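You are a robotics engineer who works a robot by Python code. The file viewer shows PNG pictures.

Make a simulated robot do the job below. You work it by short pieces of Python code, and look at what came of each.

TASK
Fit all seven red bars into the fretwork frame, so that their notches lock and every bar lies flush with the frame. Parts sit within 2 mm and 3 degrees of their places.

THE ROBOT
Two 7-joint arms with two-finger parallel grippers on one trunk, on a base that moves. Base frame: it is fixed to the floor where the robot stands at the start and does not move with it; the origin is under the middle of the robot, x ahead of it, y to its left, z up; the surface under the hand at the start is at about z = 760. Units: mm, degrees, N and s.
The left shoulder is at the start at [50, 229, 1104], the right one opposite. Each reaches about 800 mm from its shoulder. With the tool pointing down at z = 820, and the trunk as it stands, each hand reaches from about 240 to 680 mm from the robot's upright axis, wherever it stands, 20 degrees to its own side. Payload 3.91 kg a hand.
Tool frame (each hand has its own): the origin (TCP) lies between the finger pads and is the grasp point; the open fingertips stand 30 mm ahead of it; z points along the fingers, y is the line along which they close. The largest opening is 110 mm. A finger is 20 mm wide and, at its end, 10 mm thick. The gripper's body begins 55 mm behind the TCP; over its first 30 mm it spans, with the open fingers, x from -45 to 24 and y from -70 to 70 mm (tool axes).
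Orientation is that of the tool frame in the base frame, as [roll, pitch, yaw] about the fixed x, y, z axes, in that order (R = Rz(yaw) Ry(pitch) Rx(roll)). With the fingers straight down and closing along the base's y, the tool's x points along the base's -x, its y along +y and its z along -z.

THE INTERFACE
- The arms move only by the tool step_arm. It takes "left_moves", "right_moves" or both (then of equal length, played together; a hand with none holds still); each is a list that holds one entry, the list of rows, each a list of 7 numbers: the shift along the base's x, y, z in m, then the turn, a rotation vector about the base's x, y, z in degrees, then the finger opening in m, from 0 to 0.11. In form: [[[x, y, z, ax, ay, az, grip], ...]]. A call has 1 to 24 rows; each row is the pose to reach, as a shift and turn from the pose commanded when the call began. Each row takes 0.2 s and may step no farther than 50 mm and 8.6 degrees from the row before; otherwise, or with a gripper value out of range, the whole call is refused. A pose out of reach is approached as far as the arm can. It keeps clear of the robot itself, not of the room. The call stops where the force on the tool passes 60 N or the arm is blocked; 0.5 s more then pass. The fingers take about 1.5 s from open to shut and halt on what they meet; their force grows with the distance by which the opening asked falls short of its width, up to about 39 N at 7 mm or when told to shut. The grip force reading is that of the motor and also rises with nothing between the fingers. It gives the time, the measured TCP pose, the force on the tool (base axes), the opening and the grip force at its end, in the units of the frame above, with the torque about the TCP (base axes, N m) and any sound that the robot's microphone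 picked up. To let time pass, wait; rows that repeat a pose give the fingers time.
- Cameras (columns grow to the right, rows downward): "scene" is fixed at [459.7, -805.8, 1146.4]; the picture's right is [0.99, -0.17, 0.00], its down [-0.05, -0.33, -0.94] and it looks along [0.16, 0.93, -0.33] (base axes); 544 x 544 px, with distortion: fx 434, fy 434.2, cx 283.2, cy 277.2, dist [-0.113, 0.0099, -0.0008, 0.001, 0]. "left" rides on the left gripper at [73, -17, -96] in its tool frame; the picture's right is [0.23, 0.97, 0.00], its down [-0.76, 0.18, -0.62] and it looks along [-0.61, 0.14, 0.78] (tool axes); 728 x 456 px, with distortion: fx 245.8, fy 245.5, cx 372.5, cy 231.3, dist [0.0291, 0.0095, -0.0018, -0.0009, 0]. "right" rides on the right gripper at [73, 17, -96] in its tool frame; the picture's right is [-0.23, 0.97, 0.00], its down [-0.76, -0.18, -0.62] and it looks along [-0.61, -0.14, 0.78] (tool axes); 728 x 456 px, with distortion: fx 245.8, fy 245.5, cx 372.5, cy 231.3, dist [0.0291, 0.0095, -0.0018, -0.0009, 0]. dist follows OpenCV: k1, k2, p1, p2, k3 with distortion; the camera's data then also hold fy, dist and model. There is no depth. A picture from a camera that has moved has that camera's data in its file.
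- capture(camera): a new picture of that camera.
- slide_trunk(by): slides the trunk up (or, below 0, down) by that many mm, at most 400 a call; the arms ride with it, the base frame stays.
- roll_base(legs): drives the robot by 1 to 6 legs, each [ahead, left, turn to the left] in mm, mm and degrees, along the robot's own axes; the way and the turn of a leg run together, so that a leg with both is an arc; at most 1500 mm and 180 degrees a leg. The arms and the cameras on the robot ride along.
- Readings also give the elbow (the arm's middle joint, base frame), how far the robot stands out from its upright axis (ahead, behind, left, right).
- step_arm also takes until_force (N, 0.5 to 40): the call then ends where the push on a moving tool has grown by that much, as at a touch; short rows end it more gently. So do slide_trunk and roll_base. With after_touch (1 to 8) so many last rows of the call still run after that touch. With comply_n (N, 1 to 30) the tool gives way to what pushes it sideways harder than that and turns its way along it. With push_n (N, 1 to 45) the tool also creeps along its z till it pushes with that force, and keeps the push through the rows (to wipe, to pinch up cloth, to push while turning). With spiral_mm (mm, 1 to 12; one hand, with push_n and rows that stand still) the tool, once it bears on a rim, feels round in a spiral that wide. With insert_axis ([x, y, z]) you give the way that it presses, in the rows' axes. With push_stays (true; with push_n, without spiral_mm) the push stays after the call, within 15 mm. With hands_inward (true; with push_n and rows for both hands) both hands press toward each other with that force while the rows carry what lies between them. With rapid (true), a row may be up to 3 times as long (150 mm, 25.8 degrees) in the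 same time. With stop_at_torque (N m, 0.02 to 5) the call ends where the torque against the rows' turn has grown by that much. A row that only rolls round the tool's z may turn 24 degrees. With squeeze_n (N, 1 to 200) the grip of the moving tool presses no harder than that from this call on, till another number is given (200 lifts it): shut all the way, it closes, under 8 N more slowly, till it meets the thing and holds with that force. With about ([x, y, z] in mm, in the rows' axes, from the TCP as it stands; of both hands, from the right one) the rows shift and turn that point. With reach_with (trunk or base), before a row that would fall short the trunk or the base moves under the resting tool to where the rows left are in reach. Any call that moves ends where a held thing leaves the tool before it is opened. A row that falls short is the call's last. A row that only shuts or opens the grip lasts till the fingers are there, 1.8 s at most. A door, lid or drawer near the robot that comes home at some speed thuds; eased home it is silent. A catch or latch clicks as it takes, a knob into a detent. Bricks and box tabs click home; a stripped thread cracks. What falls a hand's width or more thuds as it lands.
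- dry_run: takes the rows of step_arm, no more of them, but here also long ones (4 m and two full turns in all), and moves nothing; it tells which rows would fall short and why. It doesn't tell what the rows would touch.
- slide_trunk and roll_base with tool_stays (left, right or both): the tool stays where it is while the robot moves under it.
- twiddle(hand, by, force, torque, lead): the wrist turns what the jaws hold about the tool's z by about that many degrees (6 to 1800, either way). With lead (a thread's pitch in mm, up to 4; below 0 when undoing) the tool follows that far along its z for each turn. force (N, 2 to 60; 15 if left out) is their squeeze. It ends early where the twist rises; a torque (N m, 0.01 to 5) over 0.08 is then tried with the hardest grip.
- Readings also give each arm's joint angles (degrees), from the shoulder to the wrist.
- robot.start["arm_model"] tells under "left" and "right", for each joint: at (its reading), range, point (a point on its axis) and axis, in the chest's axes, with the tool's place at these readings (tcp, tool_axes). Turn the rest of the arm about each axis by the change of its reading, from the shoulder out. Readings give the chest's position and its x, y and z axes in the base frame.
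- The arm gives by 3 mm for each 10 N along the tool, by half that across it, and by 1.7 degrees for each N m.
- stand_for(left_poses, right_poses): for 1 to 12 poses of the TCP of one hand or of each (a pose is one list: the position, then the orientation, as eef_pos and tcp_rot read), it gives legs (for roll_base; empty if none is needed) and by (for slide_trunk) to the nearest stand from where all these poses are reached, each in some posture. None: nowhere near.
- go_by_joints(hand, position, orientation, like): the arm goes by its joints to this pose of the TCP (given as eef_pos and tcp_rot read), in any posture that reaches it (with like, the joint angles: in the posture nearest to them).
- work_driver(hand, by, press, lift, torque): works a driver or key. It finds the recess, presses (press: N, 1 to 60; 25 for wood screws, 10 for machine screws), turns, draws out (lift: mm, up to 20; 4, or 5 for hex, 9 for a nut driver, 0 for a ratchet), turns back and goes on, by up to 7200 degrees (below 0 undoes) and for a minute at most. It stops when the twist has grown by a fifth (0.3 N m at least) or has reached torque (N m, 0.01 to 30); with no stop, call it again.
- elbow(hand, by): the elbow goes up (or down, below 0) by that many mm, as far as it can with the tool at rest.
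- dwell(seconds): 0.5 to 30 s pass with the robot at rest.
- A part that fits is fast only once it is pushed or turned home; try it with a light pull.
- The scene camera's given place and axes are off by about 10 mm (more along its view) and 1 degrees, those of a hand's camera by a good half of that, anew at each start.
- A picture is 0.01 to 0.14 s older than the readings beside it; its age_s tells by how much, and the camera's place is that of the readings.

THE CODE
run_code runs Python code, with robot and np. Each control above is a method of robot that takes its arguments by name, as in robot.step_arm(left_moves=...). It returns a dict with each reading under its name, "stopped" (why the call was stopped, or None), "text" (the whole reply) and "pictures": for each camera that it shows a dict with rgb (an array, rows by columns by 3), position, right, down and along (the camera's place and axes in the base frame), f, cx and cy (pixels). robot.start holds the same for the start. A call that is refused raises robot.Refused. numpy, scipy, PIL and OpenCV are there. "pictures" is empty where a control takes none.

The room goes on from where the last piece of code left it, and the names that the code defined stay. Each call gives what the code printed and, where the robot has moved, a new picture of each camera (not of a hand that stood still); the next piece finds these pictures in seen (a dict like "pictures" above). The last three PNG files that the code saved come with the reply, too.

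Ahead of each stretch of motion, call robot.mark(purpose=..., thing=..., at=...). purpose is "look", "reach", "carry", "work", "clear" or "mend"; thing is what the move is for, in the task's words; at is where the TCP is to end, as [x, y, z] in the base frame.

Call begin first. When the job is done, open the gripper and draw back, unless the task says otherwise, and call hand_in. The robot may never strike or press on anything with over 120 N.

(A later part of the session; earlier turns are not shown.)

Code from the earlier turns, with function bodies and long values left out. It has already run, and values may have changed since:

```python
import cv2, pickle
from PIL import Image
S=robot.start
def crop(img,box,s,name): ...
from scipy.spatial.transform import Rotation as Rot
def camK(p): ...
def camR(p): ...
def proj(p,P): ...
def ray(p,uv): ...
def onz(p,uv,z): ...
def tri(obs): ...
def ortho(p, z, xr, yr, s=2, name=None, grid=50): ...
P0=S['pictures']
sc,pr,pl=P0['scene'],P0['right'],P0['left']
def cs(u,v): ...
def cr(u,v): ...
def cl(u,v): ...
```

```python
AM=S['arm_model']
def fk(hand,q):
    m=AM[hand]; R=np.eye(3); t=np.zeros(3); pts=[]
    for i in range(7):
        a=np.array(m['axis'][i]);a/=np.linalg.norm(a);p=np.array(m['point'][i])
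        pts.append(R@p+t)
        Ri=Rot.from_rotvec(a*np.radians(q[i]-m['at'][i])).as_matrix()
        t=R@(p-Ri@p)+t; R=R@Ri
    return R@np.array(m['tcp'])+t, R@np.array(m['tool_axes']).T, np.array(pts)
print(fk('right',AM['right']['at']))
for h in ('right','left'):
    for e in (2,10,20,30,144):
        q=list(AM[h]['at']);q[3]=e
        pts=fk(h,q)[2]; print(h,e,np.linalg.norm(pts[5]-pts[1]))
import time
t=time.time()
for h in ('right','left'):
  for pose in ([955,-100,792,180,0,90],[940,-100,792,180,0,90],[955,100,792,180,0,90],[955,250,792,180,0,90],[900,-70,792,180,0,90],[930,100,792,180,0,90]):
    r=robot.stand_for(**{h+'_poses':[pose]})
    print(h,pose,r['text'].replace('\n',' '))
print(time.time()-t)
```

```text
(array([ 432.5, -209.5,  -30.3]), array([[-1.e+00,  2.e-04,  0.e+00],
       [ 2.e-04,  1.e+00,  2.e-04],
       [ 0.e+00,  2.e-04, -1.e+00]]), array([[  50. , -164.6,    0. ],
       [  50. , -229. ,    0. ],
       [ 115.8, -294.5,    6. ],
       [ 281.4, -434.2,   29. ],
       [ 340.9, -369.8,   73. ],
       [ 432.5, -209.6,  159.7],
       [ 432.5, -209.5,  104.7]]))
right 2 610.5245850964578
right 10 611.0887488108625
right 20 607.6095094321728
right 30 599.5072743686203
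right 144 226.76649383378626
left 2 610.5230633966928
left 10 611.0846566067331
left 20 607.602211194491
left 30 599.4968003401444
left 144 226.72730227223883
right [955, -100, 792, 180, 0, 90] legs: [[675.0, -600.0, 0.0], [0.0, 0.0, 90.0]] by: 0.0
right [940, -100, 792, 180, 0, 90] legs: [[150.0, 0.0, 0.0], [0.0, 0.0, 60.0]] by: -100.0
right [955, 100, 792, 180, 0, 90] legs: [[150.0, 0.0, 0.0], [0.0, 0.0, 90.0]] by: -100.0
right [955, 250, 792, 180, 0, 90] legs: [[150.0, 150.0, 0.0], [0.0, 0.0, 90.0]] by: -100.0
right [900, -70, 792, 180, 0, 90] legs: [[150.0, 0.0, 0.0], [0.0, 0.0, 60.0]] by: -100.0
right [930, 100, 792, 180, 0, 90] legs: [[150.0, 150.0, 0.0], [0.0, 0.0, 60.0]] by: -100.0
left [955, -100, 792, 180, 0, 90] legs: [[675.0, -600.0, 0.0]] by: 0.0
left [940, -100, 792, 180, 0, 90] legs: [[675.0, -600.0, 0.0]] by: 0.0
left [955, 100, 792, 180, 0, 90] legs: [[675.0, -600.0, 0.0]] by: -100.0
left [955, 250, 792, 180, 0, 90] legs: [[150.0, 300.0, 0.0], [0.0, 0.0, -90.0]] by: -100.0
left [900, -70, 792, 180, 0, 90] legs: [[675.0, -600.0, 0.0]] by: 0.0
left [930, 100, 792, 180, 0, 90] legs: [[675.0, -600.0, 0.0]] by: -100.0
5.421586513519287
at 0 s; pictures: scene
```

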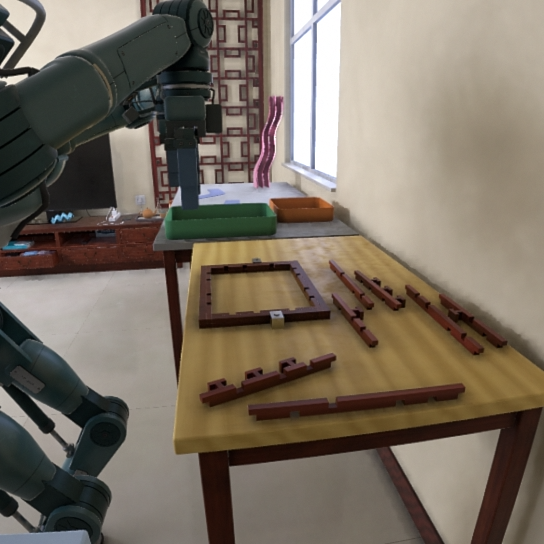

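```python
def probe(x0,y0,th,r=575):
    c,s=np.cos(np.radians(th)),np.sin(np.radians(th))
    out={}
    for h,sg in (('left',1),('right',-1)):
        ps=[]
        for a in (0,):
            lx,ly=50+r*np.cos(np.radians(a)),sg*(229+r*np.sin(np.radians(a)))
            ps.append([x0+c*lx-s*ly,y0+s*lx+c*ly,880,180,0,180+th])
        for a in (80,):
            lx,ly=50+r*np.cos(np.radians(a)),sg*(229+r*np.sin(np.radians(a)))
            ps.append([x0+c*lx-s*ly,y0+s*lx+c*ly,880,180,0,180+th])
        out[h+'_poses']=[[float(v) for v in p] for p in ps]
    return robot.stand_for(**out)['text'].replace('\n',' ')
for a in [(225,0,0),(300,0,0),(300,75,0),(300,150,0),(225,75,15),(225,0,15),(300,150,15),(225,75,30),(225,150,30),(225,0,30),(225,150,45),(150,0,45),(150,0,75),(150,-75,60)]:
    print(a,probe(*a))
```

```text
(225, 0, 0) legs: [[225.0, 0.0, 0.0]] by: 0.0
(300, 0, 0) legs: None by: None
(300, 75, 0) legs: None by: None
(300, 150, 0) legs: None by: None
(225, 75, 15) legs: [[225.0, 75.0, 0.0], [0.0, 0.0, 15.0]] by: -100.0
(225, 0, 15) legs: [[225.0, 0.0, 0.0], [0.0, 0.0, 15.0]] by: -100.0
(300, 150, 15) legs: None by: None
(225, 75, 30) legs: None by: None
(225, 150, 30) legs: None by: None
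(225, 0, 30) legs: None by: None
(225, 150, 45) legs: None by: None
(150, 0, 45) legs: None by: None
(150, 0, 75) legs: None by: None
(150, -75, 60) legs: [[150.0, -75.0, 0.0], [0.0, 0.0, 60.0]] by: 0.0
at 0 s; pictures: scene
```

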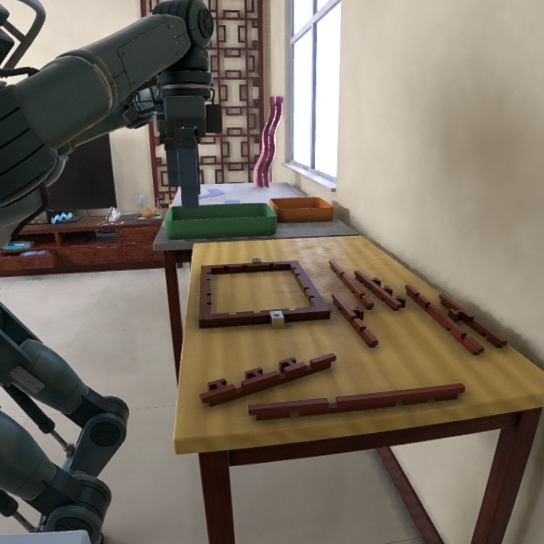

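```python
src=r'''
import numpy as np, cv2
from scipy.spatial.transform import Rotation as Rot
from scipy import ndimage as ndi
from PIL import Image
PAR={};PRI={}
def addp(n,v,s,mu=None):
    PAR[n]=float(v);PRI[n]=(float(v if mu is None else mu),float(s))
def Rz(a):
    a=np.radians(a);c,s=np.cos(a),np.sin(a);return np.array([[c,-s,0],[s,c,0],[0,0,1.]])
def rv(v): return cv2.Rodrigues(np.radians(np.array(v,float)))[0]
# bars in their final orientation (frame axes), origin at bar middle, z=0 at underside
BARS={'S1':('S','Y3','TTT',[0,1,2],-1),'S2':('S','Y2','BBB',[0,1,2],1),'S3':('S','Y1','TTB',[1],-1),'S4':('S','Y4','BTB',[1],1),
      'L1':('L','X2','BTBB',[],0),'L2':('L','X1','BTBT',[],0),'L3':('L','X3','TTBT',[],0)}
def comb(lo,hi,cuts,wd):
    out=[];a=lo
    for c in cuts: out.append((a,c-wd/2));a=c+wd/2
    out.append((a,hi));return out
def boxes(name,P):
    h=P['h'];hh=h/2+P['dh'];X=[P['X1'],P['X2'],P['X3']];Y=[P['Y1'],P['Y2'],P['Y3'],P['Y4']];B=[]
    if name=='F':
        ax,ay,sd,fw,sw=P['ax'],P['ay'],P['sd'],P['fw'],P['sw']
        for s in (1,-1):
            B.append([sorted((s*(ax+sd),s*(ax+fw))),(-ay-fw,ay+fw),(0,h)])
            B.append([(-ax-fw,ax+fw),sorted((s*(ay+sd),s*(ay+fw))),(0,h)])
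            B.append([sorted((s*ax,s*(ax+sd))),(-ay-fw,ay+fw),(0,hh)])
            B.append([(-ax-fw,ax+fw),sorted((s*ay,s*(ay+sd))),(0,hh)])
            for iv in comb(-ay-fw,ay+fw,Y,sw): B.append([sorted((s*ax,s*(ax+sd))),iv,(hh,h)])
            for iv in comb(-ax-fw,ax+fw,X,sw): B.append([iv,sorted((s*ay,s*(ay+sd))),(hh,h)])
        return np.array(B,float)
    kind,slot,pat,stubs,side=BARS[name];w=P['w']/2
    a=P['ax'] if kind=='S' else P['ay'];C=X if kind=='S' else Y
    for iv in comb(-a-P['ten'],a+P['ten'],[c for c,t in zip(C,pat) if t=='T'],P['nw']): B.append([iv,(-w,w),(hh,h)])
    for iv in comb(-a+P['sh'],a-P['sh'],[c for c,t in zip(C,pat) if t=='B'],P['nw']): B.append([iv,(-w,w),(0,hh)])
    for k in stubs:
        c=P[name+'c%d'%k];o=P[name+'o'];l=P[name+'l%d'%k]/2;t=P['tt']
        B.append([(c-P['ts']/2,c+P['ts']/2),sorted((side*w,side*(o-t))),(0,h)])
        B.append([(c-l,c+l),sorted((side*(o-t),side*o)),(0,h)])
    B=np.array(B,float)
    if kind=='L': B=B[:,[1,0,2]]
    return B
def edges(B):
    U=[];I=[]
    for d in range(3):
        c=B[:,d,:].ravel();u,i=np.unique(np.round(c,6),return_index=True)
        U.append(u);I.append((i//2)*6+d*2+i%2)
    M=[(u[1:]+u[:-1])/2 for u in U]
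    occ=np.zeros([len(m) for m in M],bool)
    for b in B:
        m=[(M[d]>b[d,0])&(M[d]<b[d,1]) for d in range(3)]
        occ|=m[0][:,None,None]&m[1][None,:,None]&m[2][None,None,:]
    occ=np.pad(occ,1).astype(int);E=[]
    for d in range(3):
        e,f=[k for k in range(3) if k!=d]
        o=occ.transpose(d,e,f)[1:-1]
        code=o[:,:-1,:-1]+2*o[:,1:,:-1]+4*o[:,:-1,1:]+8*o[:,1:,1:]
        for j in range(code.shape[1]):
            for k in range(code.shape[2]):
                c=code[:,j,k];i=0
                while i<len(c):
                    i2=i
                    while i2<len(c) and c[i2]==c[i]: i2+=1
                    if c[i] in (1,2,4,8,7,11,13,14):
                        a=[0]*3;b=[0]*3
                        a[d]=I[d][i];b[d]=I[d][i2];a[e]=b[e]=I[e][j];a[f]=b[f]=I[f][k]
                        E.append(a+b+[int(c[i] in (1,2,4,8))])
                    i=i2
    return np.array(E)
def six(P,n): return np.array([P[n+k] for k in ('x','y','z')]),rv([P[n+k] for k in ('a','b','c')])
def add6(n,st,sr,v=(0,)*6):
    st=np.broadcast_to(st,3);sr=np.broadcast_to(sr,3)
    for k,s,x in zip('xyzabc',list(st)+list(sr),v): addp(n+k,x,s)
def campose(V,P,rel=False):
    t,R=V['t'],V['R']      # R: columns = camera axes in base
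    dt,dR=six(P,'cam_'+V['cam']+'_')
    t=t+R@dt;R=R@dR
    if V['cam']!='scene':
        T,TR=toolpose(V,P)
        A=TR@V['TR'].T
        t=T+A@(t-V['T']);R=A@R
    return t,R
def toolpose(V,P,held=False):
    if held: T,TR,key=V['HT'],V['HR'],V['hkey']
    else: T,TR,key=V['T'],V['TR'],V['key']
    dt,dR=six(P,key)
    T=T+dt;TR=dR@TR
    if V.get('stand'):
        dt,dR=six(P,V['stand']);c=np.array([550,150,780.])
        T=c+dR@(T-c)+dt;TR=dR@TR
    return T,TR
def objpose(name,V,P):
    Ft=np.array([P['Fx'],P['Fy'],P['zt']]);FR=Rz(P['Fa'])
    if name=='F': return Ft,FR
    st=V['state'][name]
    if st[0]=='table': k=st[1];return np.array([P[k+'x'],P[k+'y'],P['zt']]),Rz(P[k+'a'])
    if st[0]=='placed':
        kind,slot=BARS[name][:2];c=np.array([0,P[slot],0]) if kind=='S' else np.array([P[slot],0,0])
        dt,dR=six(P,st[1]);return Ft+FR@(c+dt),FR@dR
    if st[0]=='held':
        T,TR=toolpose(V,P,True);dt,dR=six(P,st[1]);return T+TR@dt,TR@dR@st[2]
def pj(V,t,R,X):
    Q=(X-t)@R;z=np.maximum(Q[:,2],1e-3);x=Q[:,0]/z;y=Q[:,1]/z
    k1,k2,p1,p2,k3=V['dist'];r2=np.minimum(x*x+y*y,50);rad=1+k1*r2+k2*r2**2
    return np.stack([V['f']*(x*rad+2*p1*x*y+p2*(r2+2*x*x))+V['cx'],V['fy']*(y*rad+p1*(r2+2*y*y)+2*p2*x*y)+V['cy']],-1)
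def hit(O,D,objs,tmin,tmax):
    out=np.zeros(len(D),bool)
    for (t,R,B) in objs:
        o=(O-t)@R;d=D@R;d=np.where(np.abs(d)<1e-9,1e-9,d)
        o=np.broadcast_to(o,d.shape)
        a=(B[None,:,:,0]-o[:,None,:])/d[:,None,:];b=(B[None,:,:,1]-o[:,None,:])/d[:,None,:]
        lo=np.maximum(np.minimum(a,b).max(2),tmin);hi=np.minimum(np.maximum(a,b).min(2),tmax)
        out|=(hi>lo+1e-3).any(1)
    return out
def names(V): return ['F']+[n for n in V['state'] if V['state'][n]]
def samples(V,P,step=2.5,margin=1.5,usemask=True):
    t,R=campose(V,P);objs={n:objpose(n,V,P)+(boxes(n,P),) for n in names(V)};out={}
    H,W=V['rgb'].shape[:2]
    for n,(ot,oR,B) in objs.items():
        E=edges(B);f=B.ravel();rows=[];ss=[]
        A=f[E[:,:3]]@oR.T+ot;C=f[E[:,3:6]]@oR.T+ot
        for i in range(len(E)):
            s=np.linspace(0,1,40);X=A[i]+(C[i]-A[i])*s[:,None]
            uv=pj(V,t,R,X);ok=(((X-t)@R)[:,2]>10)&(np.abs(uv[:,0]-W/2)<W*.7)&(np.abs(uv[:,1]-H/2)<H*.7)
            if ok.sum()<2: continue
            s=s[ok];uv=uv[ok];L=np.r_[0,np.cumsum(np.linalg.norm(np.diff(uv,axis=0),axis=1))]
            if L[-1]<2*margin: continue
            m=int((L[-1]-2*margin)/step)+1;q=L[-1]/2+(np.arange(m)-(m-1)/2)*step
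            rows+=[i]*m;ss+=list(np.interp(q,L,s))
        if not rows: continue
        rows=np.array(rows);ss=np.array(ss);X=A[rows]+(C[rows]-A[rows])*ss[:,None]
        dirn=C[rows]-A[rows];dirn/=np.linalg.norm(dirn,axis=1,keepdims=True)
        uv=pj(V,t,R,X);tg=pj(V,t,R,X+0.2*dirn)-uv;tg/=np.linalg.norm(tg,axis=1,keepdims=True)+1e-12
        nr=np.c_[-tg[:,1],tg[:,0]]
        D=t-X;dist=np.linalg.norm(D,axis=1);D/=dist[:,None]
        ok=(uv[:,0]>4)&(uv[:,0]<W-5)&(uv[:,1]>4)&(uv[:,1]<H-5)
        ok&=~hit(X,D,objs.values(),0.05,1e4)
        if usemask:
            ii=np.clip(np.round(uv).astype(int),0,[W-1,H-1]);ok&=~V['mask'][ii[:,1],ii[:,0]]
        side=np.cross(dirn,D);side/=np.linalg.norm(side,axis=1,keepdims=True)+1e-12
        sg=np.sign(((pj(V,t,R,X+0.2*side)-uv)*nr).sum(1));side*=sg[:,None]
        hp=hit(X+0.05*side,D,objs.values(),-1e3,1e4);hm=hit(X-0.05*side,D,objs.values(),-1e3,1e4)
        sil=(~hp).astype(int)-(~hm).astype(int)   # +1: table on +normal side
        out[n]=dict(E=E[rows][ok],s=ss[ok],uv=uv[ok],n=nr[ok],sil=sil[ok],X=X[ok],id=rows[ok],dist=dist[ok],zl=(f[E[rows][:,2]]+f[E[rows][:,5]])[ok]/2)
    return out
def measure(V,P,rng=3.):
    SM=samples(V,P);out={}
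    if not SM: return out
    dense=samples(V,P,1.0,0.3,False)
    from scipy.spatial import cKDTree
    auv=np.vstack([d['uv'] for d in dense.values()]);an=np.vstack([d['n'] for d in dense.values()]);tree=cKDTree(auv)
    o=np.arange(-rng-1.5,rng+1.51,0.25)
    for n,d in SM.items():
        if n in V.get('skip',()) or len(d['s'])==0: continue
        uv,nr=d['uv'],d['n'];tg=np.c_[nr[:,1],-nr[:,0]]
        near=np.full(len(uv),9.)
        for i,nb in enumerate(tree.query_ball_point(uv,8)):
            dd=auv[nb]-uv[i];pn=np.abs(dd@nr[i]);m=(np.abs(dd@tg[i])<1.0)&(pn>0.25)&(np.abs(an[nb]@nr[i])>0.6)
            if m.any(): near[i]=pn[m].min()
        prof=0
        for k in (-0.8,0,0.8):
            q=uv[:,None,:]+nr[:,None,:]*o[None,:,None]+k*tg[:,None,:]
            prof=prof+ndi.map_coordinates(V['gray'],[q[...,1],q[...,0]],order=3,prefilter=False,mode='nearest')/3
        g=prof[:,4:]-prof[:,:-4];oo=o[2:-2]
        sc=np.where(d['sil'][:,None]!=0,g*d['sil'][:,None],np.abs(g))
        lim=np.where(d['sil']!=0,rng,np.minimum(rng,near/2))
        sc2=np.where(np.abs(oo)[None]<=lim[:,None],sc,-1e3);j=np.clip(sc2.argmax(1),1,len(oo)-2);r=np.arange(len(j))
        a,b,c=sc[r,j-1],sc[r,j],sc[r,j+1];pk=(b>=a)&(b>=c)
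        off=oo[j]+0.25*0.5*(a-c)/np.minimum(a-2*b+c,-1e-9)
        ok=pk&np.where(d['sil']!=0,b>5,(b>4)&(near>V.get('near',2.5))&(d['E'][:,6]==1))
        sig=np.sqrt(0.2**2+(3/np.maximum(b,1))**2)*np.where(near<2,1.5,1)*np.where((d['zl']<0.1)&(d['X'][:,2]<P['zt']+2),2.5,1)*V.get('sig',1)
        cnt=np.bincount(d['id'][ok],minlength=d['id'].max()+1)[d['id']]
        sig=sig*np.sqrt(1+cnt/12.)
        out[n]=dict(E=d['E'][ok],s=d['s'][ok],m=(uv+nr*off[:,None])[ok],n=nr[ok],pol=np.sign(g[r,j])[ok],sig=sig[ok],sil=d['sil'][ok])
    return out
class Track(dict):
    def __init__(s,d): super().__init__(d);s.used=set()
    def __getitem__(s,k): s.used.add(k);return dict.__getitem__(s,k)
def resid(V,P,raw=False):
    t,R=campose(V,P);out=[np.zeros(0)]
    for n,d in V.get('meas',{}).items():
        if len(d['s'])==0: continue
        ot,oR=objpose(n,V,P);f=boxes(n,P).ravel()
        A=f[d['E'][:,:3]];X=(A+(f[d['E'][:,3:6]]-A)*d['s'][:,None])@oR.T+ot
        r=((pj(V,t,R,X)-d['m'])*d['n']).sum(1)-d['pol']*P['bias_'+V['cam']]*np.where(d['sil']!=0,1,0.5)
        out.append(r if raw else r/d['sig'])
    if not raw:
      for n,fn,uv,sg in V.get('pts',[]):
        X=np.array(fn(P),float)
        if n=='tool': ot,oR=toolpose(V,P);X=oR@X+ot
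        elif n: ot,oR=objpose(n,V,P);X=oR@X+ot
        out.append((pj(V,t,R,X[None])[0]-uv)/sg)
    return np.concatenate(out)
SD={}
def solve(Vs,free=None,iters=3,c=2.0):
    for it in range(iters):
        used=[]
        for V in Vs:
            T=Track(PAR);resid(V,T);used.append([k for k in T.used if free is None or free(k)])
        keys=sorted(set(sum(used,[])));ix={k:i for i,k in enumerate(keys)}
        Hs=np.diag([1/PRI[k][1]**2 for k in keys]);g=np.array([(PAR[k]-PRI[k][0])/PRI[k][1]**2 for k in keys])
        for V,u in zip(Vs,used):
            r=resid(V,PAR)
            if len(r)==0 or not u: continue
            J=np.zeros((len(r),len(u)))
            for j,k in enumerate(u):
                v=PAR[k];PAR[k]=v+1e-3;J[:,j]=(resid(V,PAR)-r)/1e-3;PAR[k]=v
            w=1/(1+(r/c)**2);ii=[ix[k] for k in u]
            Hs[np.ix_(ii,ii)]+=J.T@(J*w[:,None]);g[ii]+=J.T@(w*r)
        dx=-np.linalg.solve(Hs,g)
        for k,d in zip(keys,dx): PAR[k]+=d
    SD.update(zip(keys,np.sqrt(np.diag(np.linalg.inv(Hs)))))
def fit(Vs,rngs=(3,2,1.5),free=None,others=()):
    for r in rngs:
        for V in Vs: V['meas']=measure(V,PAR,r)
        solve(list(Vs)+list(others),free,2)
    for V in Vs:
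        r=resid(V,PAR,True);print(V['name'],len(r),'mad %.2f'%(1.48*np.median(np.abs(r))) if len(r) else '',end=' | ')
    print()
def show(*pre): print('  '.join('%s=%.2f(%.2f)'%(k,PAR[k],SD.get(k,-1)) for k in PAR if k.startswith(pre)))
def overlay(V,box=None,s=3,name='a.png',gam=0.7,meas=False,step=None):
    H,W=V['rgb'].shape[:2];x0,y0,x1,y1=box or (0,0,W,H)
    im=(255*(V['rgb'][y0:y1,x0:x1]/255.)**gam).astype(np.uint8)
    im=cv2.resize(im,None,fx=s,fy=s,interpolation=cv2.INTER_CUBIC)
    for n,d in samples(V,PAR,step or 5/s,0.1,False).items():
        for u in (d['uv']-[x0,y0]+.5)*s-.5:
            cv2.circle(im,(int(round(u[0]*16)),int(round(u[1]*16))),8,(0,255,255) if n=='F' else (0,255,0),-1,cv2.LINE_AA,4)
    if meas:
        for n,d in V['meas'].items():
            for u in (d['m']-[x0,y0]+.5)*s-.5: cv2.circle(im,(int(round(u[0])),int(round(u[1]))),1,(255,255,255),-1)
    Image.fromarray(im).save(name)
'''
open('mf.py','w').write(src);exec(src)
for n,v,s in [('h',22,4),('dh',0,0.3),('w',12,2),('nw',13,2),('sw',13,2),('ax',105,10),('ay',146,10),('sd',11,3),('fw',27,4),('ten',10,3),('sh',0.8,1),
  ('X1',-64,5),('X2',-15,5),('X3',58,5),('Y1',-96,5),('Y2',-43,5),('Y3',58,5),('Y4',107,5),('tt',8,2),('ts',8,2),('zt',760,2),('Fx',553,20),('Fy',150,20),('Fa',0,3)]: addp(n,v,s)
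for b in ('S1','S2','S3','S4'):
    addp(b+'o',28,5)
    for k in BARS[b][3]: addp(b+'c%d'%k,[-39.5,21.5,85][k],5);addp(b+'l%d'%k,28,5)
add6('cam_scene_',[10,10,15],1.0);add6('cam_right_',4,0.6);add6('cam_left_',4,0.6)
for c in ('scene','left','right'): addp('bias_'+c,0.1,0.2)
for b,(x,y,a) in dict(S1=(535,-240,200),S2=(825,105,-85),S3=(725,-45,92),S4=(955,-90,90),L1=(650,-320,-90),L2=(780,155,181),L3=(905,-65,181)).items():
    addp(b+'_x',x,30);addp(b+'_y',y,30);addp(b+'_a',a,10)
STATE={b:('table',b+'_') for b in BARS}
VIEWS=[];STAND=[None]
def eul(r): return Rot.from_euler('xyz',r,degrees=True).as_matrix()
def mkview(cam,p,rd,name):
    V=dict(p);V.update(cam=cam,name=name+'_'+cam,t=np.array(p['position'],float),R=camR(p).T,state=dict(STATE),stand=STAND[0])
    rgb=p['rgb'].astype(float);V['gray']=ndi.spline_filter(rgb@[0.3,0.59,0.11],3)
    sm=ndi.gaussian_filter(rgb,(1,1,0))
    m=(sm[...,1]>sm[...,0]-2)
    V['mask']=ndi.binary_dilation(ndi.binary_opening(m,iterations=2),iterations=4)
    for h in ('left','right'):
        k='v_%s_%s_'%(name,h)
        if k+'x' not in PAR: add6(k,0.3,0.07)
    if cam!='scene':
        V.update(T=np.array(rd[cam+'_eef_pos'],float),TR=eul(rd[cam+'_tcp_rot']),key='v_%s_%s_'%(name,cam))
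    V.update(HT=np.array(rd['right_eef_pos'],float),HR=eul(rd['right_tcp_rot']),hkey='v_%s_right_'%name,rd={k:v for k,v in rd.items() if k!='pictures'})
    return V
Vs0,Vr0,Vl0=[mkview(c,P0[c],S,'0') for c in ('scene','right','left')]
for V in (Vr0,Vl0): print((V['t']-V['T'])@V['TR'],np.round(V['TR'].T@V['R'],4).T)
def FC(sx,sy,top=1,inner=False): return lambda P:(sx*(P['ax']+(0 if inner else P['fw'])),sy*(P['ay']+(0 if inner else P['fw'])),top*P['h'])
def SE(e,s): return lambda P:(e*(P['ax']+P['ten']),s*P['w']/2,P['h'])
def LE(e,s): return lambda P:(s*P['w']/2,e*(P['ay']+P['ten']),P['h'])
addp('Tx0',390,20);addp('Ty0',-340,20);addp('Ty1',630,30);addp('Tx1',990,30)
def TC(i,j): return lambda P:(P['Tx%d'%i],P['Ty%d'%j],P['zt'])
Vs0['pts']=[(n,f,cs(*uv),0.7) for n,f,uv in [('F',FC(-1,-1),(116,360)),('F',FC(1,-1),(641,323)),('F',FC(1,1),(511,122)),('F',FC(-1,1),(125,144)),('F',FC(-1,-1,0),(118,393)),('F',FC(1,-1,0),(640,355)),
 (None,TC(0,0),(16,840)),(None,TC(0,1),(95,55)),(None,TC(1,1),(765,22)),('L1',LE(-1,1),(314,714)),('L1',LE(1,1),(1181,628)),('L1',LE(1,-1),(1170,613)),('S1',SE(1,1),(133,672)),('S1',SE(1,-1),(118,658)),('S1',SE(-1,1),(664,501)),('S1',SE(-1,-1),(648,491)),
 ('S3',SE(-1,0),(820,446)),('S3',SE(1,0),(655,255)),('L2',LE(1,0),(806,294)),('L2',LE(-1,0),(644,120)),('S2',SE(1,0),(915,295)),('S2',SE(-1,0),(746,163)),('L3',LE(1,0),(1245,474)),('L3',LE(-1,0),(949,220)),('S4',SE(-1,0),(1339,444)),('S4',SE(1,0),(1085,257))]]
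Vr0['pts']=[(n,f,cr(*uv),0.7) for n,f,uv in [('F',FC(-1,-1),(721,151)),('F',FC(1,1),(1357,525)),('F',FC(-1,-1,1,True),(777,208)),('F',FC(-1,-1,0),(703,150)),(None,TC(0,0),(12,265)),('S1',SE(1,1),(146,333)),('S1',SE(1,-1),(165,319)),('S1',SE(-1,1),(388,658)),('S1',SE(-1,-1),(402,650)),('L1',LE(-1,1),(122,472)),('L2',LE(-1,0),(1231,660)),('S3',SE(-1,0),(458,738))]]
Vl0['pts']=[(n,f,cl(*uv),0.9) for n,f,uv in [('F',FC(-1,-1),(708,243)),('F',FC(1,1),(1250,748)),('F',FC(-1,1),(1419,412)),('S1',SE(-1,0),(432,574)),('L1',LE(1,0),(291,730)),('L2',LE(-1,0),(1198,820)),('L2',LE(1,0),(795,770)),('S3',SE(1,0),(895,727))]]+[(None,TC(0,1),np.array([658,173.]),1)]
solve([Vs0,Vr0,Vl0],None,4,c=100);solve([Vs0,Vr0,Vl0],None,4,c=2)
show('cam','F','h','w','a','fw','ten','zt','T','S1_','S2_','S3_','S4_','L')
overlay(Vs0,(170,230,544,460),4,'a.png');overlay(Vr0,(270,0,728,290),3,'b.png');overlay(Vl0,(0,20,500,320),3,'c.png')
```

```text
[ 70.76969798  17.4235429  -93.7       ] [[-2.275e-01  9.738e-01 -4.000e-04]
 [-7.615e-01 -1.782e-01 -6.232e-01]
 [-6.069e-01 -1.415e-01  7.821e-01]]
[ 70.29509305 -17.25415152 -94.9228326 ] [[ 0.2252  0.9743  0.0016]
 [-0.7628  0.1773 -0.6219]
 [-0.6062  0.1388  0.7831]]
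h=19.72(0.90)  w=10.99(0.80)  ax=105.55(1.15)  ay=147.25(1.42)  fw=26.14(0.85)  ten=10.29(0.93)  zt=759.55(1.86)  Fx=554.26(3.35)  Fy=153.04(3.30)  Fa=0.00(0.15)  cam_scene_x=0.72(3.84)  cam_scene_y=7.64(2.56)  cam_scene_z=6.68(6.23)  cam_scene_a=-0.15(0.10)  cam_scene_b=-0.13(0.13)  cam_scene_c=0.36(0.15)  cam_right_x=3.22(3.00)  cam_right_y=2.97(3.12)  cam_right_z=-0.31(2.71)  cam_right_a=0.26(0.36)  cam_right_b=0.41(0.19)  cam_right_c=0.37(0.16)  cam_left_x=-2.29(3.18)  cam_left_y=-2.12(3.04)  cam_left_z=-3.01(2.70)  cam_left_a=-0.22(0.31)  cam_left_b=0.18(0.21)  cam_left_c=0.48(0.15)  S1_x=536.87(3.26)  S1_y=-235.36(3.16)  S1_a=200.95(0.28)  S2_x=828.62(4.95)  S2_y=100.54(4.75)  S2_a=-85.92(0.64)  S3_x=723.31(4.18)  S3_y=-46.16(3.07)  S3_a=92.47(0.47)  S4_x=955.14(5.72)  S4_y=-95.03(4.11)  S4_a=89.98(0.58)  L1_x=649.51(3.72)  L1_y=-317.23(3.56)  L1_a=-91.49(0.33)  L2_x=779.06(4.56)  L2_y=157.11(3.58)  L2_a=180.83(0.38)  L3_x=900.70(5.32)  L3_y=-68.31(3.99)  L3_a=178.86(0.43)  Tx0=392.30(2.98)  Ty0=-339.11(3.66)  Ty1=645.55(7.00)  Tx1=983.49(6.40)
at 0 s; pictures: a.png, b.png, c.png
```

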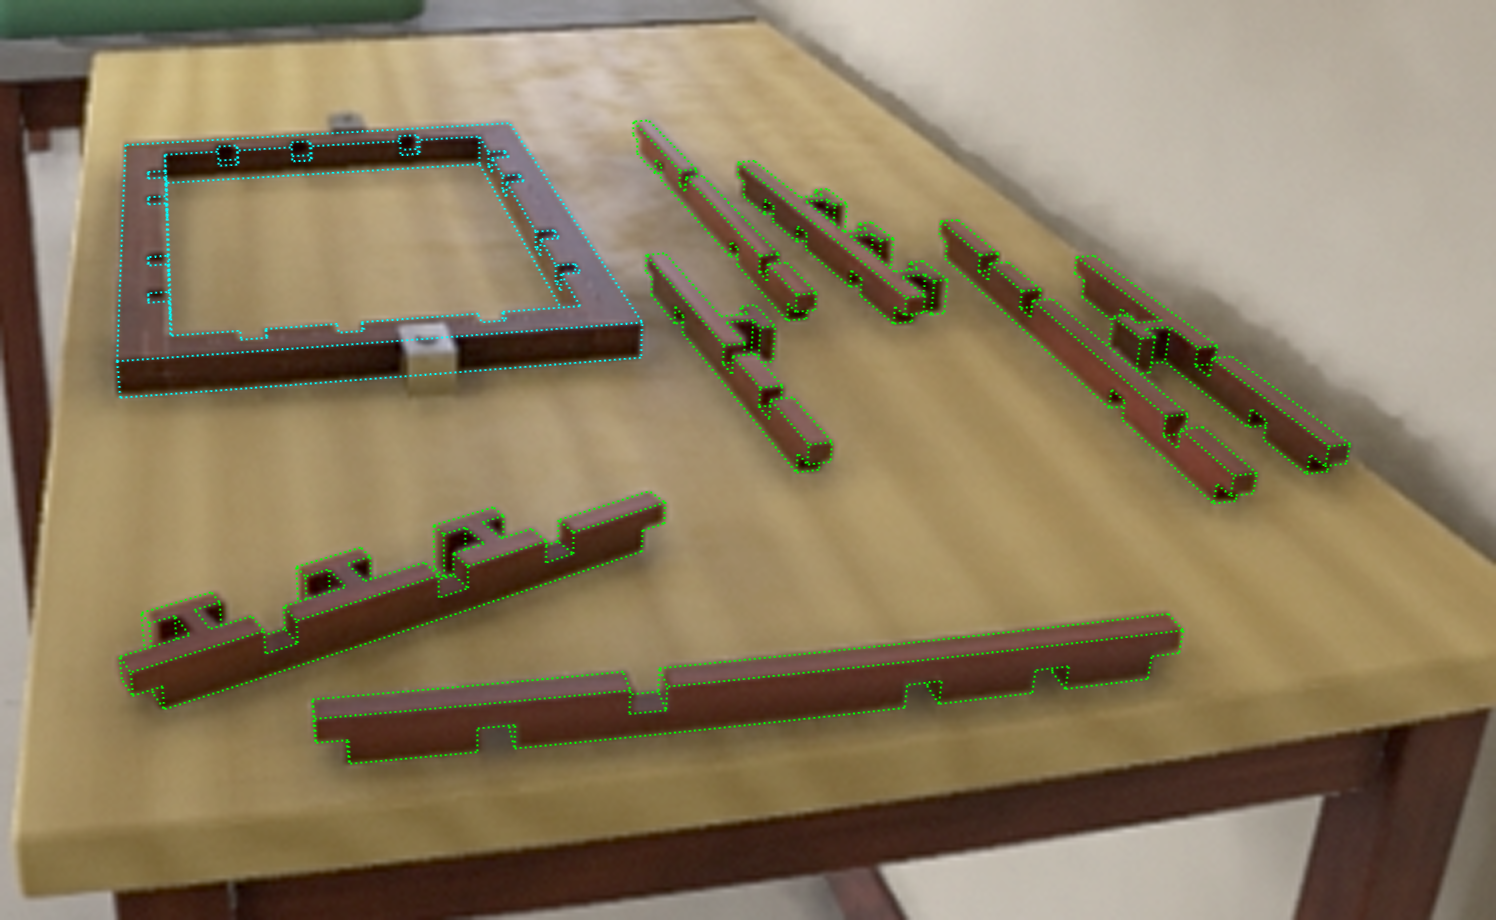

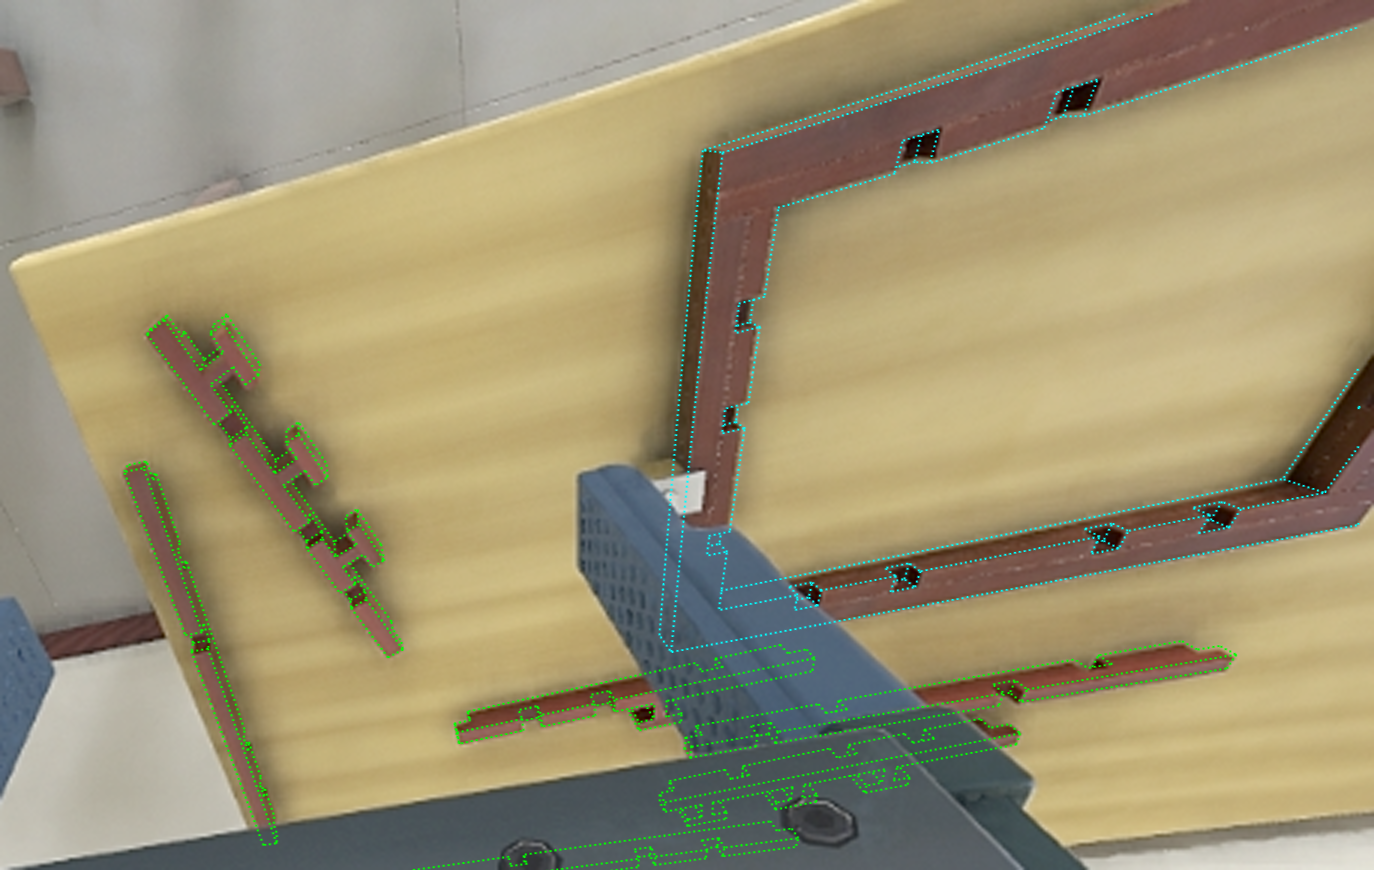

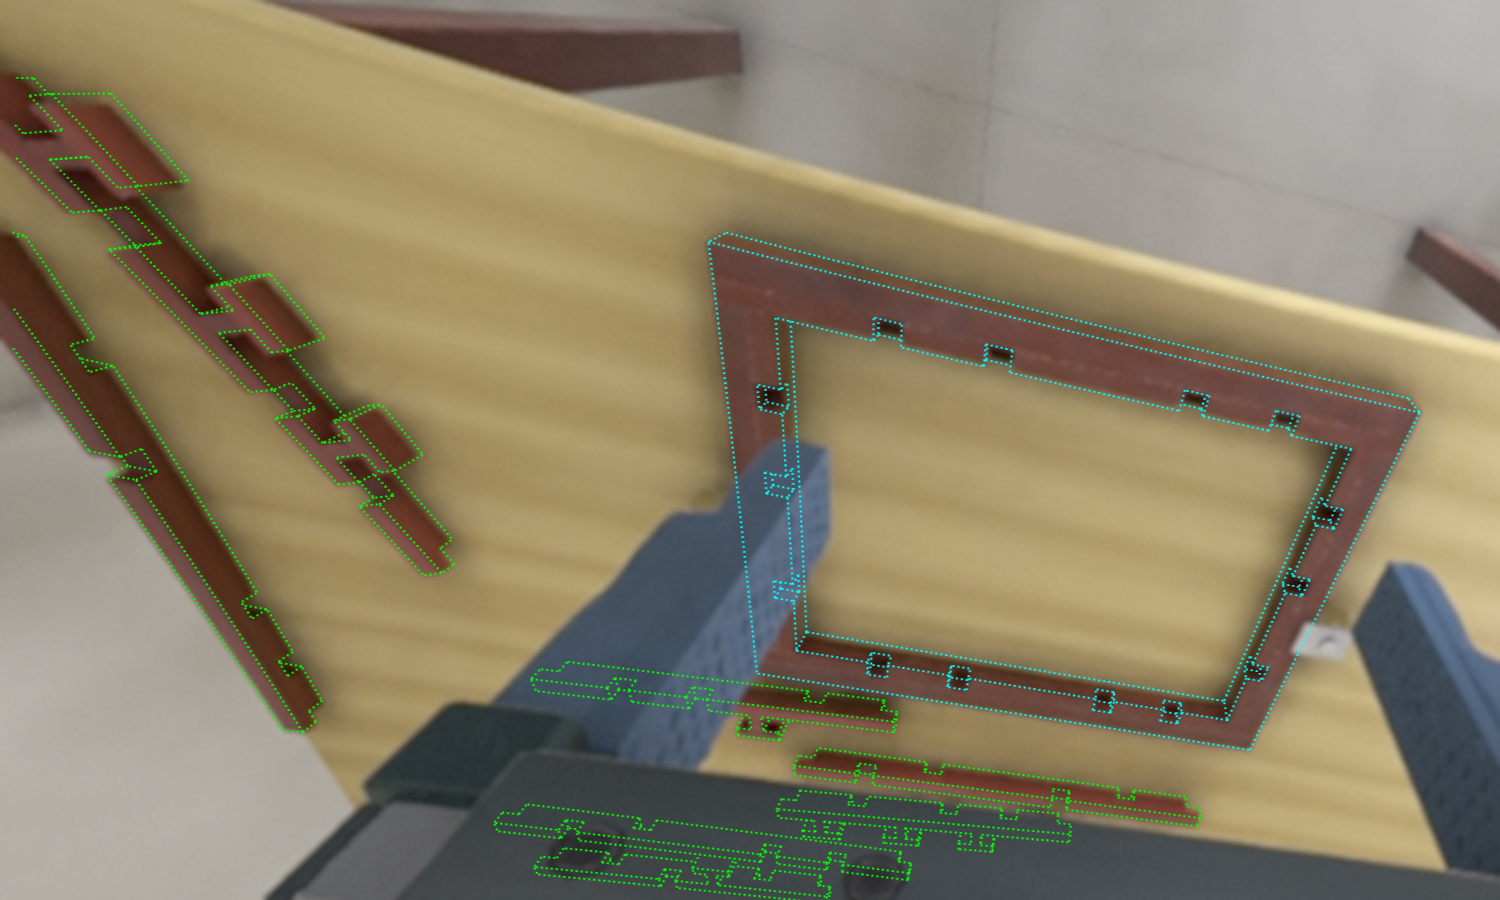

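```python
PAR['S1c2']=82;PAR['S2c2']=82
VIEWS=[Vs0,Vr0,Vl0]
Vl0['sig']=1.5;Vl0['near']=3.5
fit(VIEWS,(2,2,1.5,1.5))
show('cam','bias');show('F','h','dh','w','nw','s','a','fw','t','zt','T','X','Y');show('S','L')
overlay(Vs0,(170,230,544,460),4,'a.png');overlay(Vr0,(300,90,430,280),6,'b.png');overlay(Vr0,(470,0,728,260),5,'c.png')
r=robot.capture(camera='right');print(r['text'],{a:b for a,b in r['pictures']['right'].items() if a!='rgb'})
print(np.std(r['pictures']['right']['rgb'].astype(float)-pr['rgb']))
```

```text
0_scene 1237 mad 0.14 | 0_right 992 mad 0.17 | 0_left 1128 mad 0.21 | 
cam_scene_x=1.55(3.07)  cam_scene_y=7.15(1.79)  cam_scene_z=5.22(5.44)  cam_scene_a=-0.20(0.02)  cam_scene_b=-0.07(0.08)  cam_scene_c=0.26(0.03)  cam_right_x=2.89(2.79)  cam_right_y=3.55(2.55)  cam_right_z=-0.68(2.44)  cam_right_a=0.20(0.09)  cam_right_b=0.43(0.09)  cam_right_c=0.38(0.09)  cam_left_x=-1.69(2.92)  cam_left_y=-3.37(2.45)  cam_left_z=-2.43(2.47)  cam_left_a=-0.44(0.08)  cam_left_b=0.14(0.09)  cam_left_c=0.48(0.09)  bias_scene=0.19(0.02)  bias_left=0.34(0.04)  bias_right=0.13(0.03)
h=19.72(0.16)  dh=0.09(0.09)  w=11.60(0.10)  nw=12.98(0.16)  sw=12.64(0.16)  ax=107.10(0.67)  ay=148.94(0.93)  sd=10.22(0.11)  fw=25.44(0.17)  ten=9.46(0.13)  sh=0.66(0.17)  X1=-65.32(0.43)  X2=-15.70(0.18)  X3=57.58(0.39)  Y1=-95.04(0.60)  Y2=-41.58(0.28)  Y3=57.60(0.40)  Y4=107.01(0.69)  tt=8.26(0.17)  ts=8.12(0.20)  zt=759.66(1.82)  Fx=555.59(2.84)  Fy=153.61(2.95)  Fa=-0.03(0.08)  Tx0=393.29(2.67)  Ty0=-339.64(3.34)  Ty1=645.06(5.48)  Tx1=985.91(5.38)
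S1o=27.58(0.22)  S1c0=-40.40(0.30)  S1l0=27.59(0.36)  S1c1=20.80(0.20)  S1l1=27.58(0.36)  S1c2=82.35(0.53)  S1l2=27.56(0.35)  S2o=26.59(0.55)  S2c0=-38.64(1.23)  S2l0=28.72(2.35)  S2c1=22.80(1.10)  S2l1=28.39(2.14)  S2c2=84.42(1.09)  S2l2=26.90(1.20)  S3o=27.62(0.31)  S3c1=20.78(0.50)  S3l1=27.08(0.93)  S4o=27.77(0.73)  S4c1=21.15(1.19)  S4l1=27.29(1.07)  S1_x=538.13(2.80)  S1_y=-236.38(2.90)  S1_a=201.06(0.09)  S2_x=830.77(3.84)  S2_y=100.71(2.90)  S2_a=-85.72(0.13)  S3_x=726.21(3.39)  S3_y=-45.82(2.70)  S3_a=92.35(0.11)  S4_x=958.60(4.45)  S4_y=-94.27(2.82)  S4_a=89.84(0.13)  L1_x=651.50(3.13)  L1_y=-317.67(3.15)  L1_a=-91.14(0.09)  L2_x=782.63(3.63)  L2_y=157.73(3.01)  L2_a=180.44(0.10)  L3_x=904.44(4.18)  L3_y=-66.64(2.78)  L3_a=178.84(0.10)
taken {'position': array([ 360.7, -192.8, 1169. ]), 'right': array([2.258e-01, 9.742e-01, 4.000e-04]), 'down': array([ 0.7619, -0.1769,  0.6232]), 'along': array([ 0.6072, -0.1404, -0.7821]), 'f': 245.8, 'cx': 372.5, 'cy': 231.3, 'fy': 245.5, 'dist': array([ 0.0291,  0.0095, -0.0018, -0.0009,  0.    ]), 'model': 'radial', 'age_s': 0.023}
5.359548112049087
at 0 s; pictures: a.png, b.png, c.png
```

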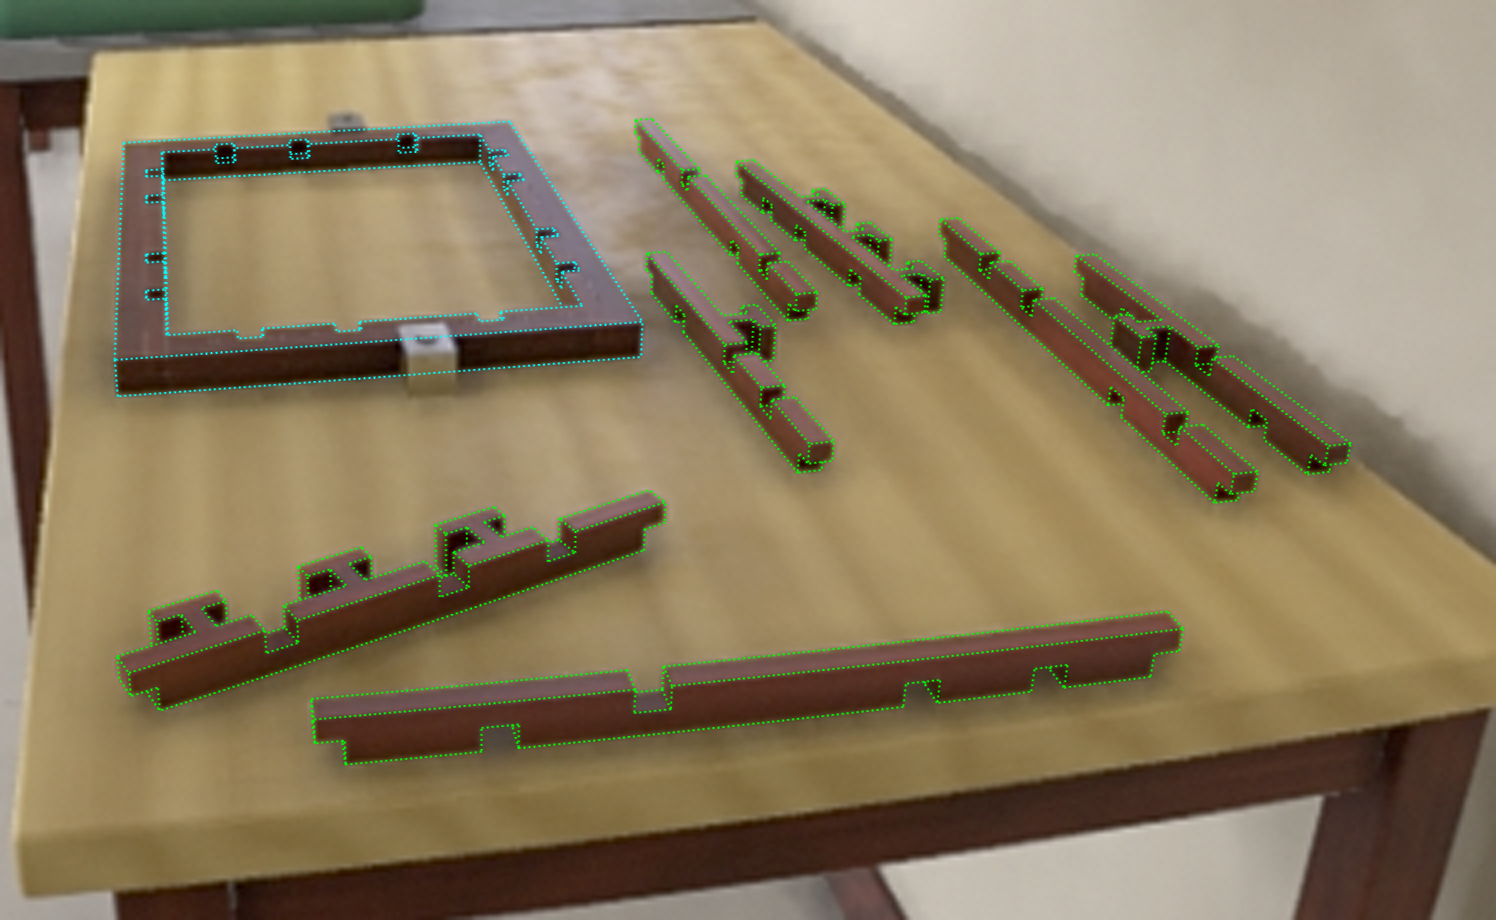

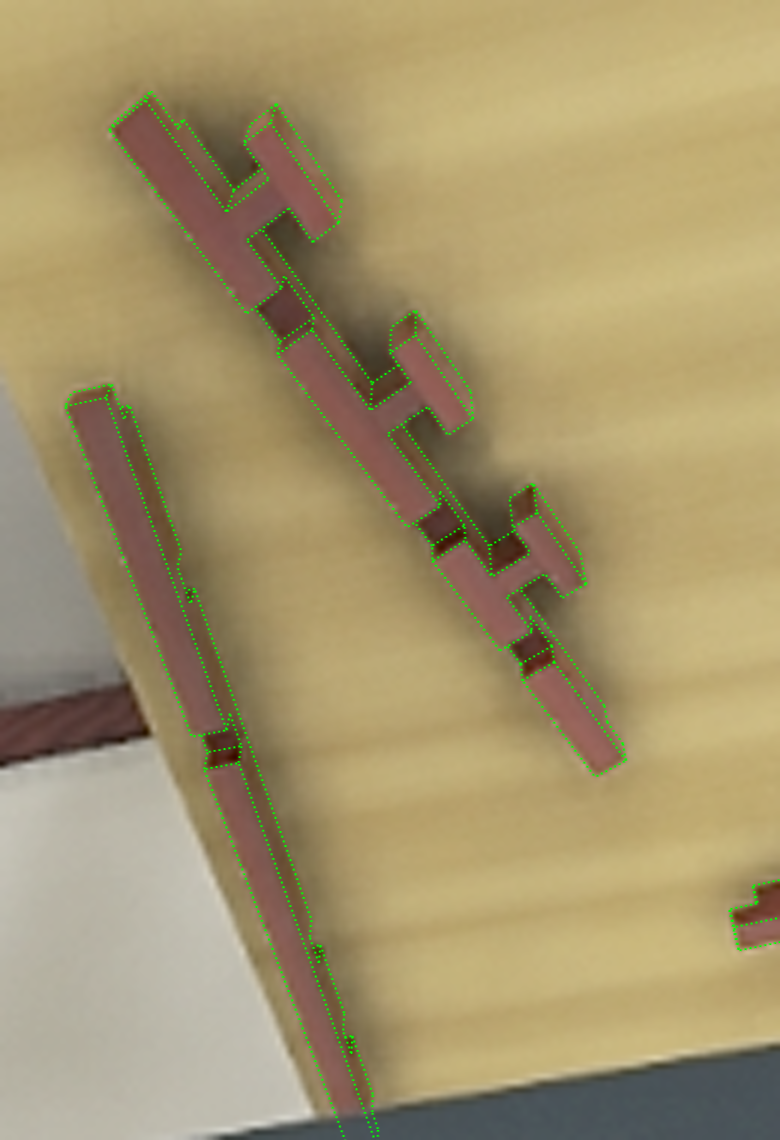

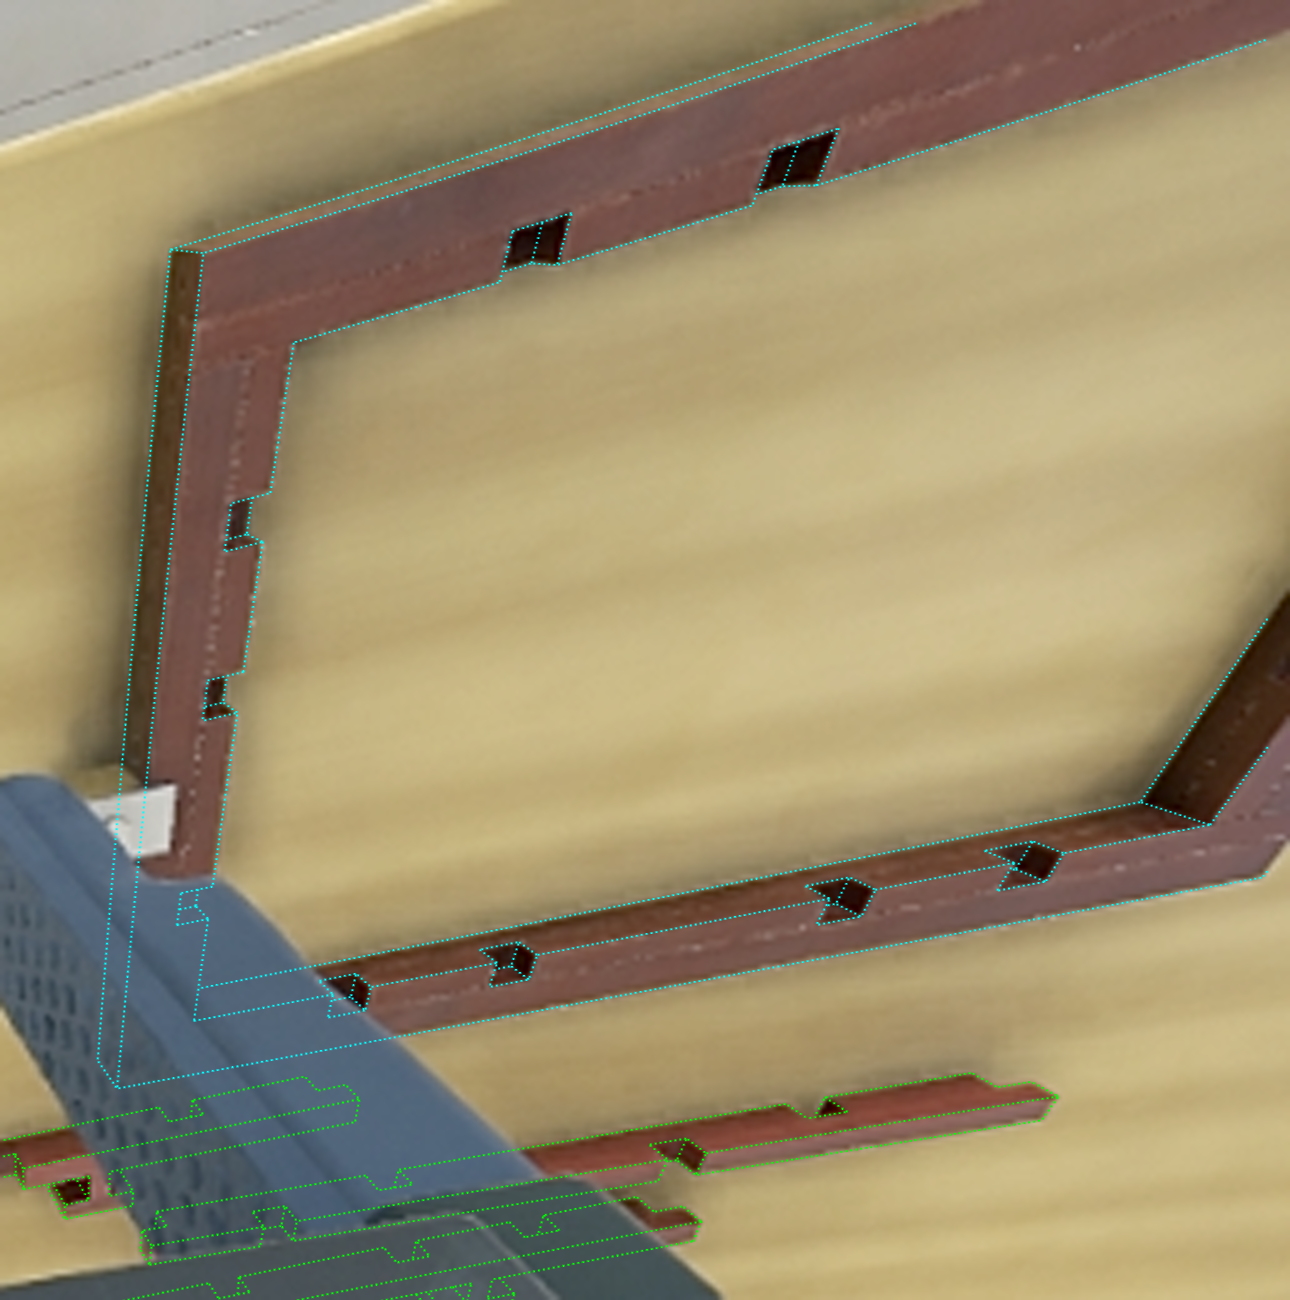

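```python
def tool_overlay(V,gap,box,s,name):
    x0,y0,x1,y1=box
    im=(255*(V['rgb'][y0:y1,x0:x1]/255.)**0.7).astype(np.uint8);im=cv2.resize(im,None,fx=s,fy=s,interpolation=cv2.INTER_CUBIC)
    t,R=campose(V,PAR);T,TR=toolpose(V,PAR)
    for sg in (1,-1):
        y=sg*gap/2
        for pl_ in ([(10,y,-20),(10,y,30),(-10,y,30),(-10,y,-20)],[(10,y,30),(10,y+sg*10,30),(10,y+sg*10,0)]):
            uv=(pj(V,t,R,np.array(pl_)@TR.T+T)-[x0,y0]+.5)*s-.5
            cv2.polylines(im,[np.round(uv*16).astype(np.int32)],False,(0,255,0),1,cv2.LINE_AA,4)
    Image.fromarray(im).save(name)
tool_overlay(Vr0,110,(180,130,580,310),3.5,'a.png')
t,R=campose(Vr0,PAR);T,TR=toolpose(Vr0,PAR);print((t-T)@TR)
def cal(V):
    t,R=campose(V,PAR);p=dict(V);p.update(position=t,right=R[:,0],down=R[:,1],along=R[:,2]);return p
for uv in [(113,378),(633,313),(165,306),(563,243),(645,300),(108,397),(640,330),(728,425)]:
    d=ray(cal(Vr0),uv)[0]@TR;o=(t-T)@TR
    print(uv,np.round(o+d*(24-o[0])/d[0]),np.round(o+d*(-55-o[2])/d[2]))
print('skirt',onz(cal(Vs0),[(377,449),(423,543)],0),onz(cal(Vr0),[(289,220),(325,213)],0),onz(cal(Vr0),[(285,211),(322,204)],0))
def Rtool(psi): return eul([180,0,psi])
def row(p0,R0,p,R,g): return [float(v) for v in list((np.array(p)-p0)/1000)+list(Rot.from_matrix(R@R0.T).as_rotvec(degrees=True))+[g/1000]]
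p0=np.array(S['right_eef_pos']);R0=eul(S['right_tcp_rot'])
g=np.array([PAR['S1_x'],PAR['S1_y'],794])+Rz(PAR['S1_a'])@[21,-11,0];print(g)
print(robot.dry_run(right_moves=[[row(p0,R0,g+[0,0,60],Rtool(201),60),row(p0,R0,g,Rtool(201),60)]])['text'])
```

```text
[ 67.823167    19.69769258 -96.44004918]
(113, 378) [ 24. -46. -73.] [ -8. -94. -55.]
(633, 313) [ 24.  52. -73.] [-10.  77. -55.]
(165, 306) [ 24. -47. -55.] [ 24. -48. -55.]
(563, 243) [ 24.  52. -56.] [ 23.  53. -55.]
(645, 300) [ 24.  55. -71.] [ -4.  78. -55.]
(108, 397) [ 24. -43. -76.] [ -22. -109.  -55.]
(640, 330) [ 24.  51. -76.] [-20.  82. -55.]
(728, 425) [ 24.  50. -87.] [-116.  148.  -55.]
skirt [[1013.67761849  400.68648109    0.        ]
 [1003.74401864  -13.65778904    0.        ]] [[1073.90980016 -841.40551707    0.        ]
 [1075.52513904 -622.03944227    0.        ]] [[1010.80510972 -836.10076731    0.        ]
 [1014.67443682 -617.45051773    0.        ]]
[ 514.57795612 -233.6572506   794.        ]
every row is in reach
at 0 s; pictures: scene, a.png
```

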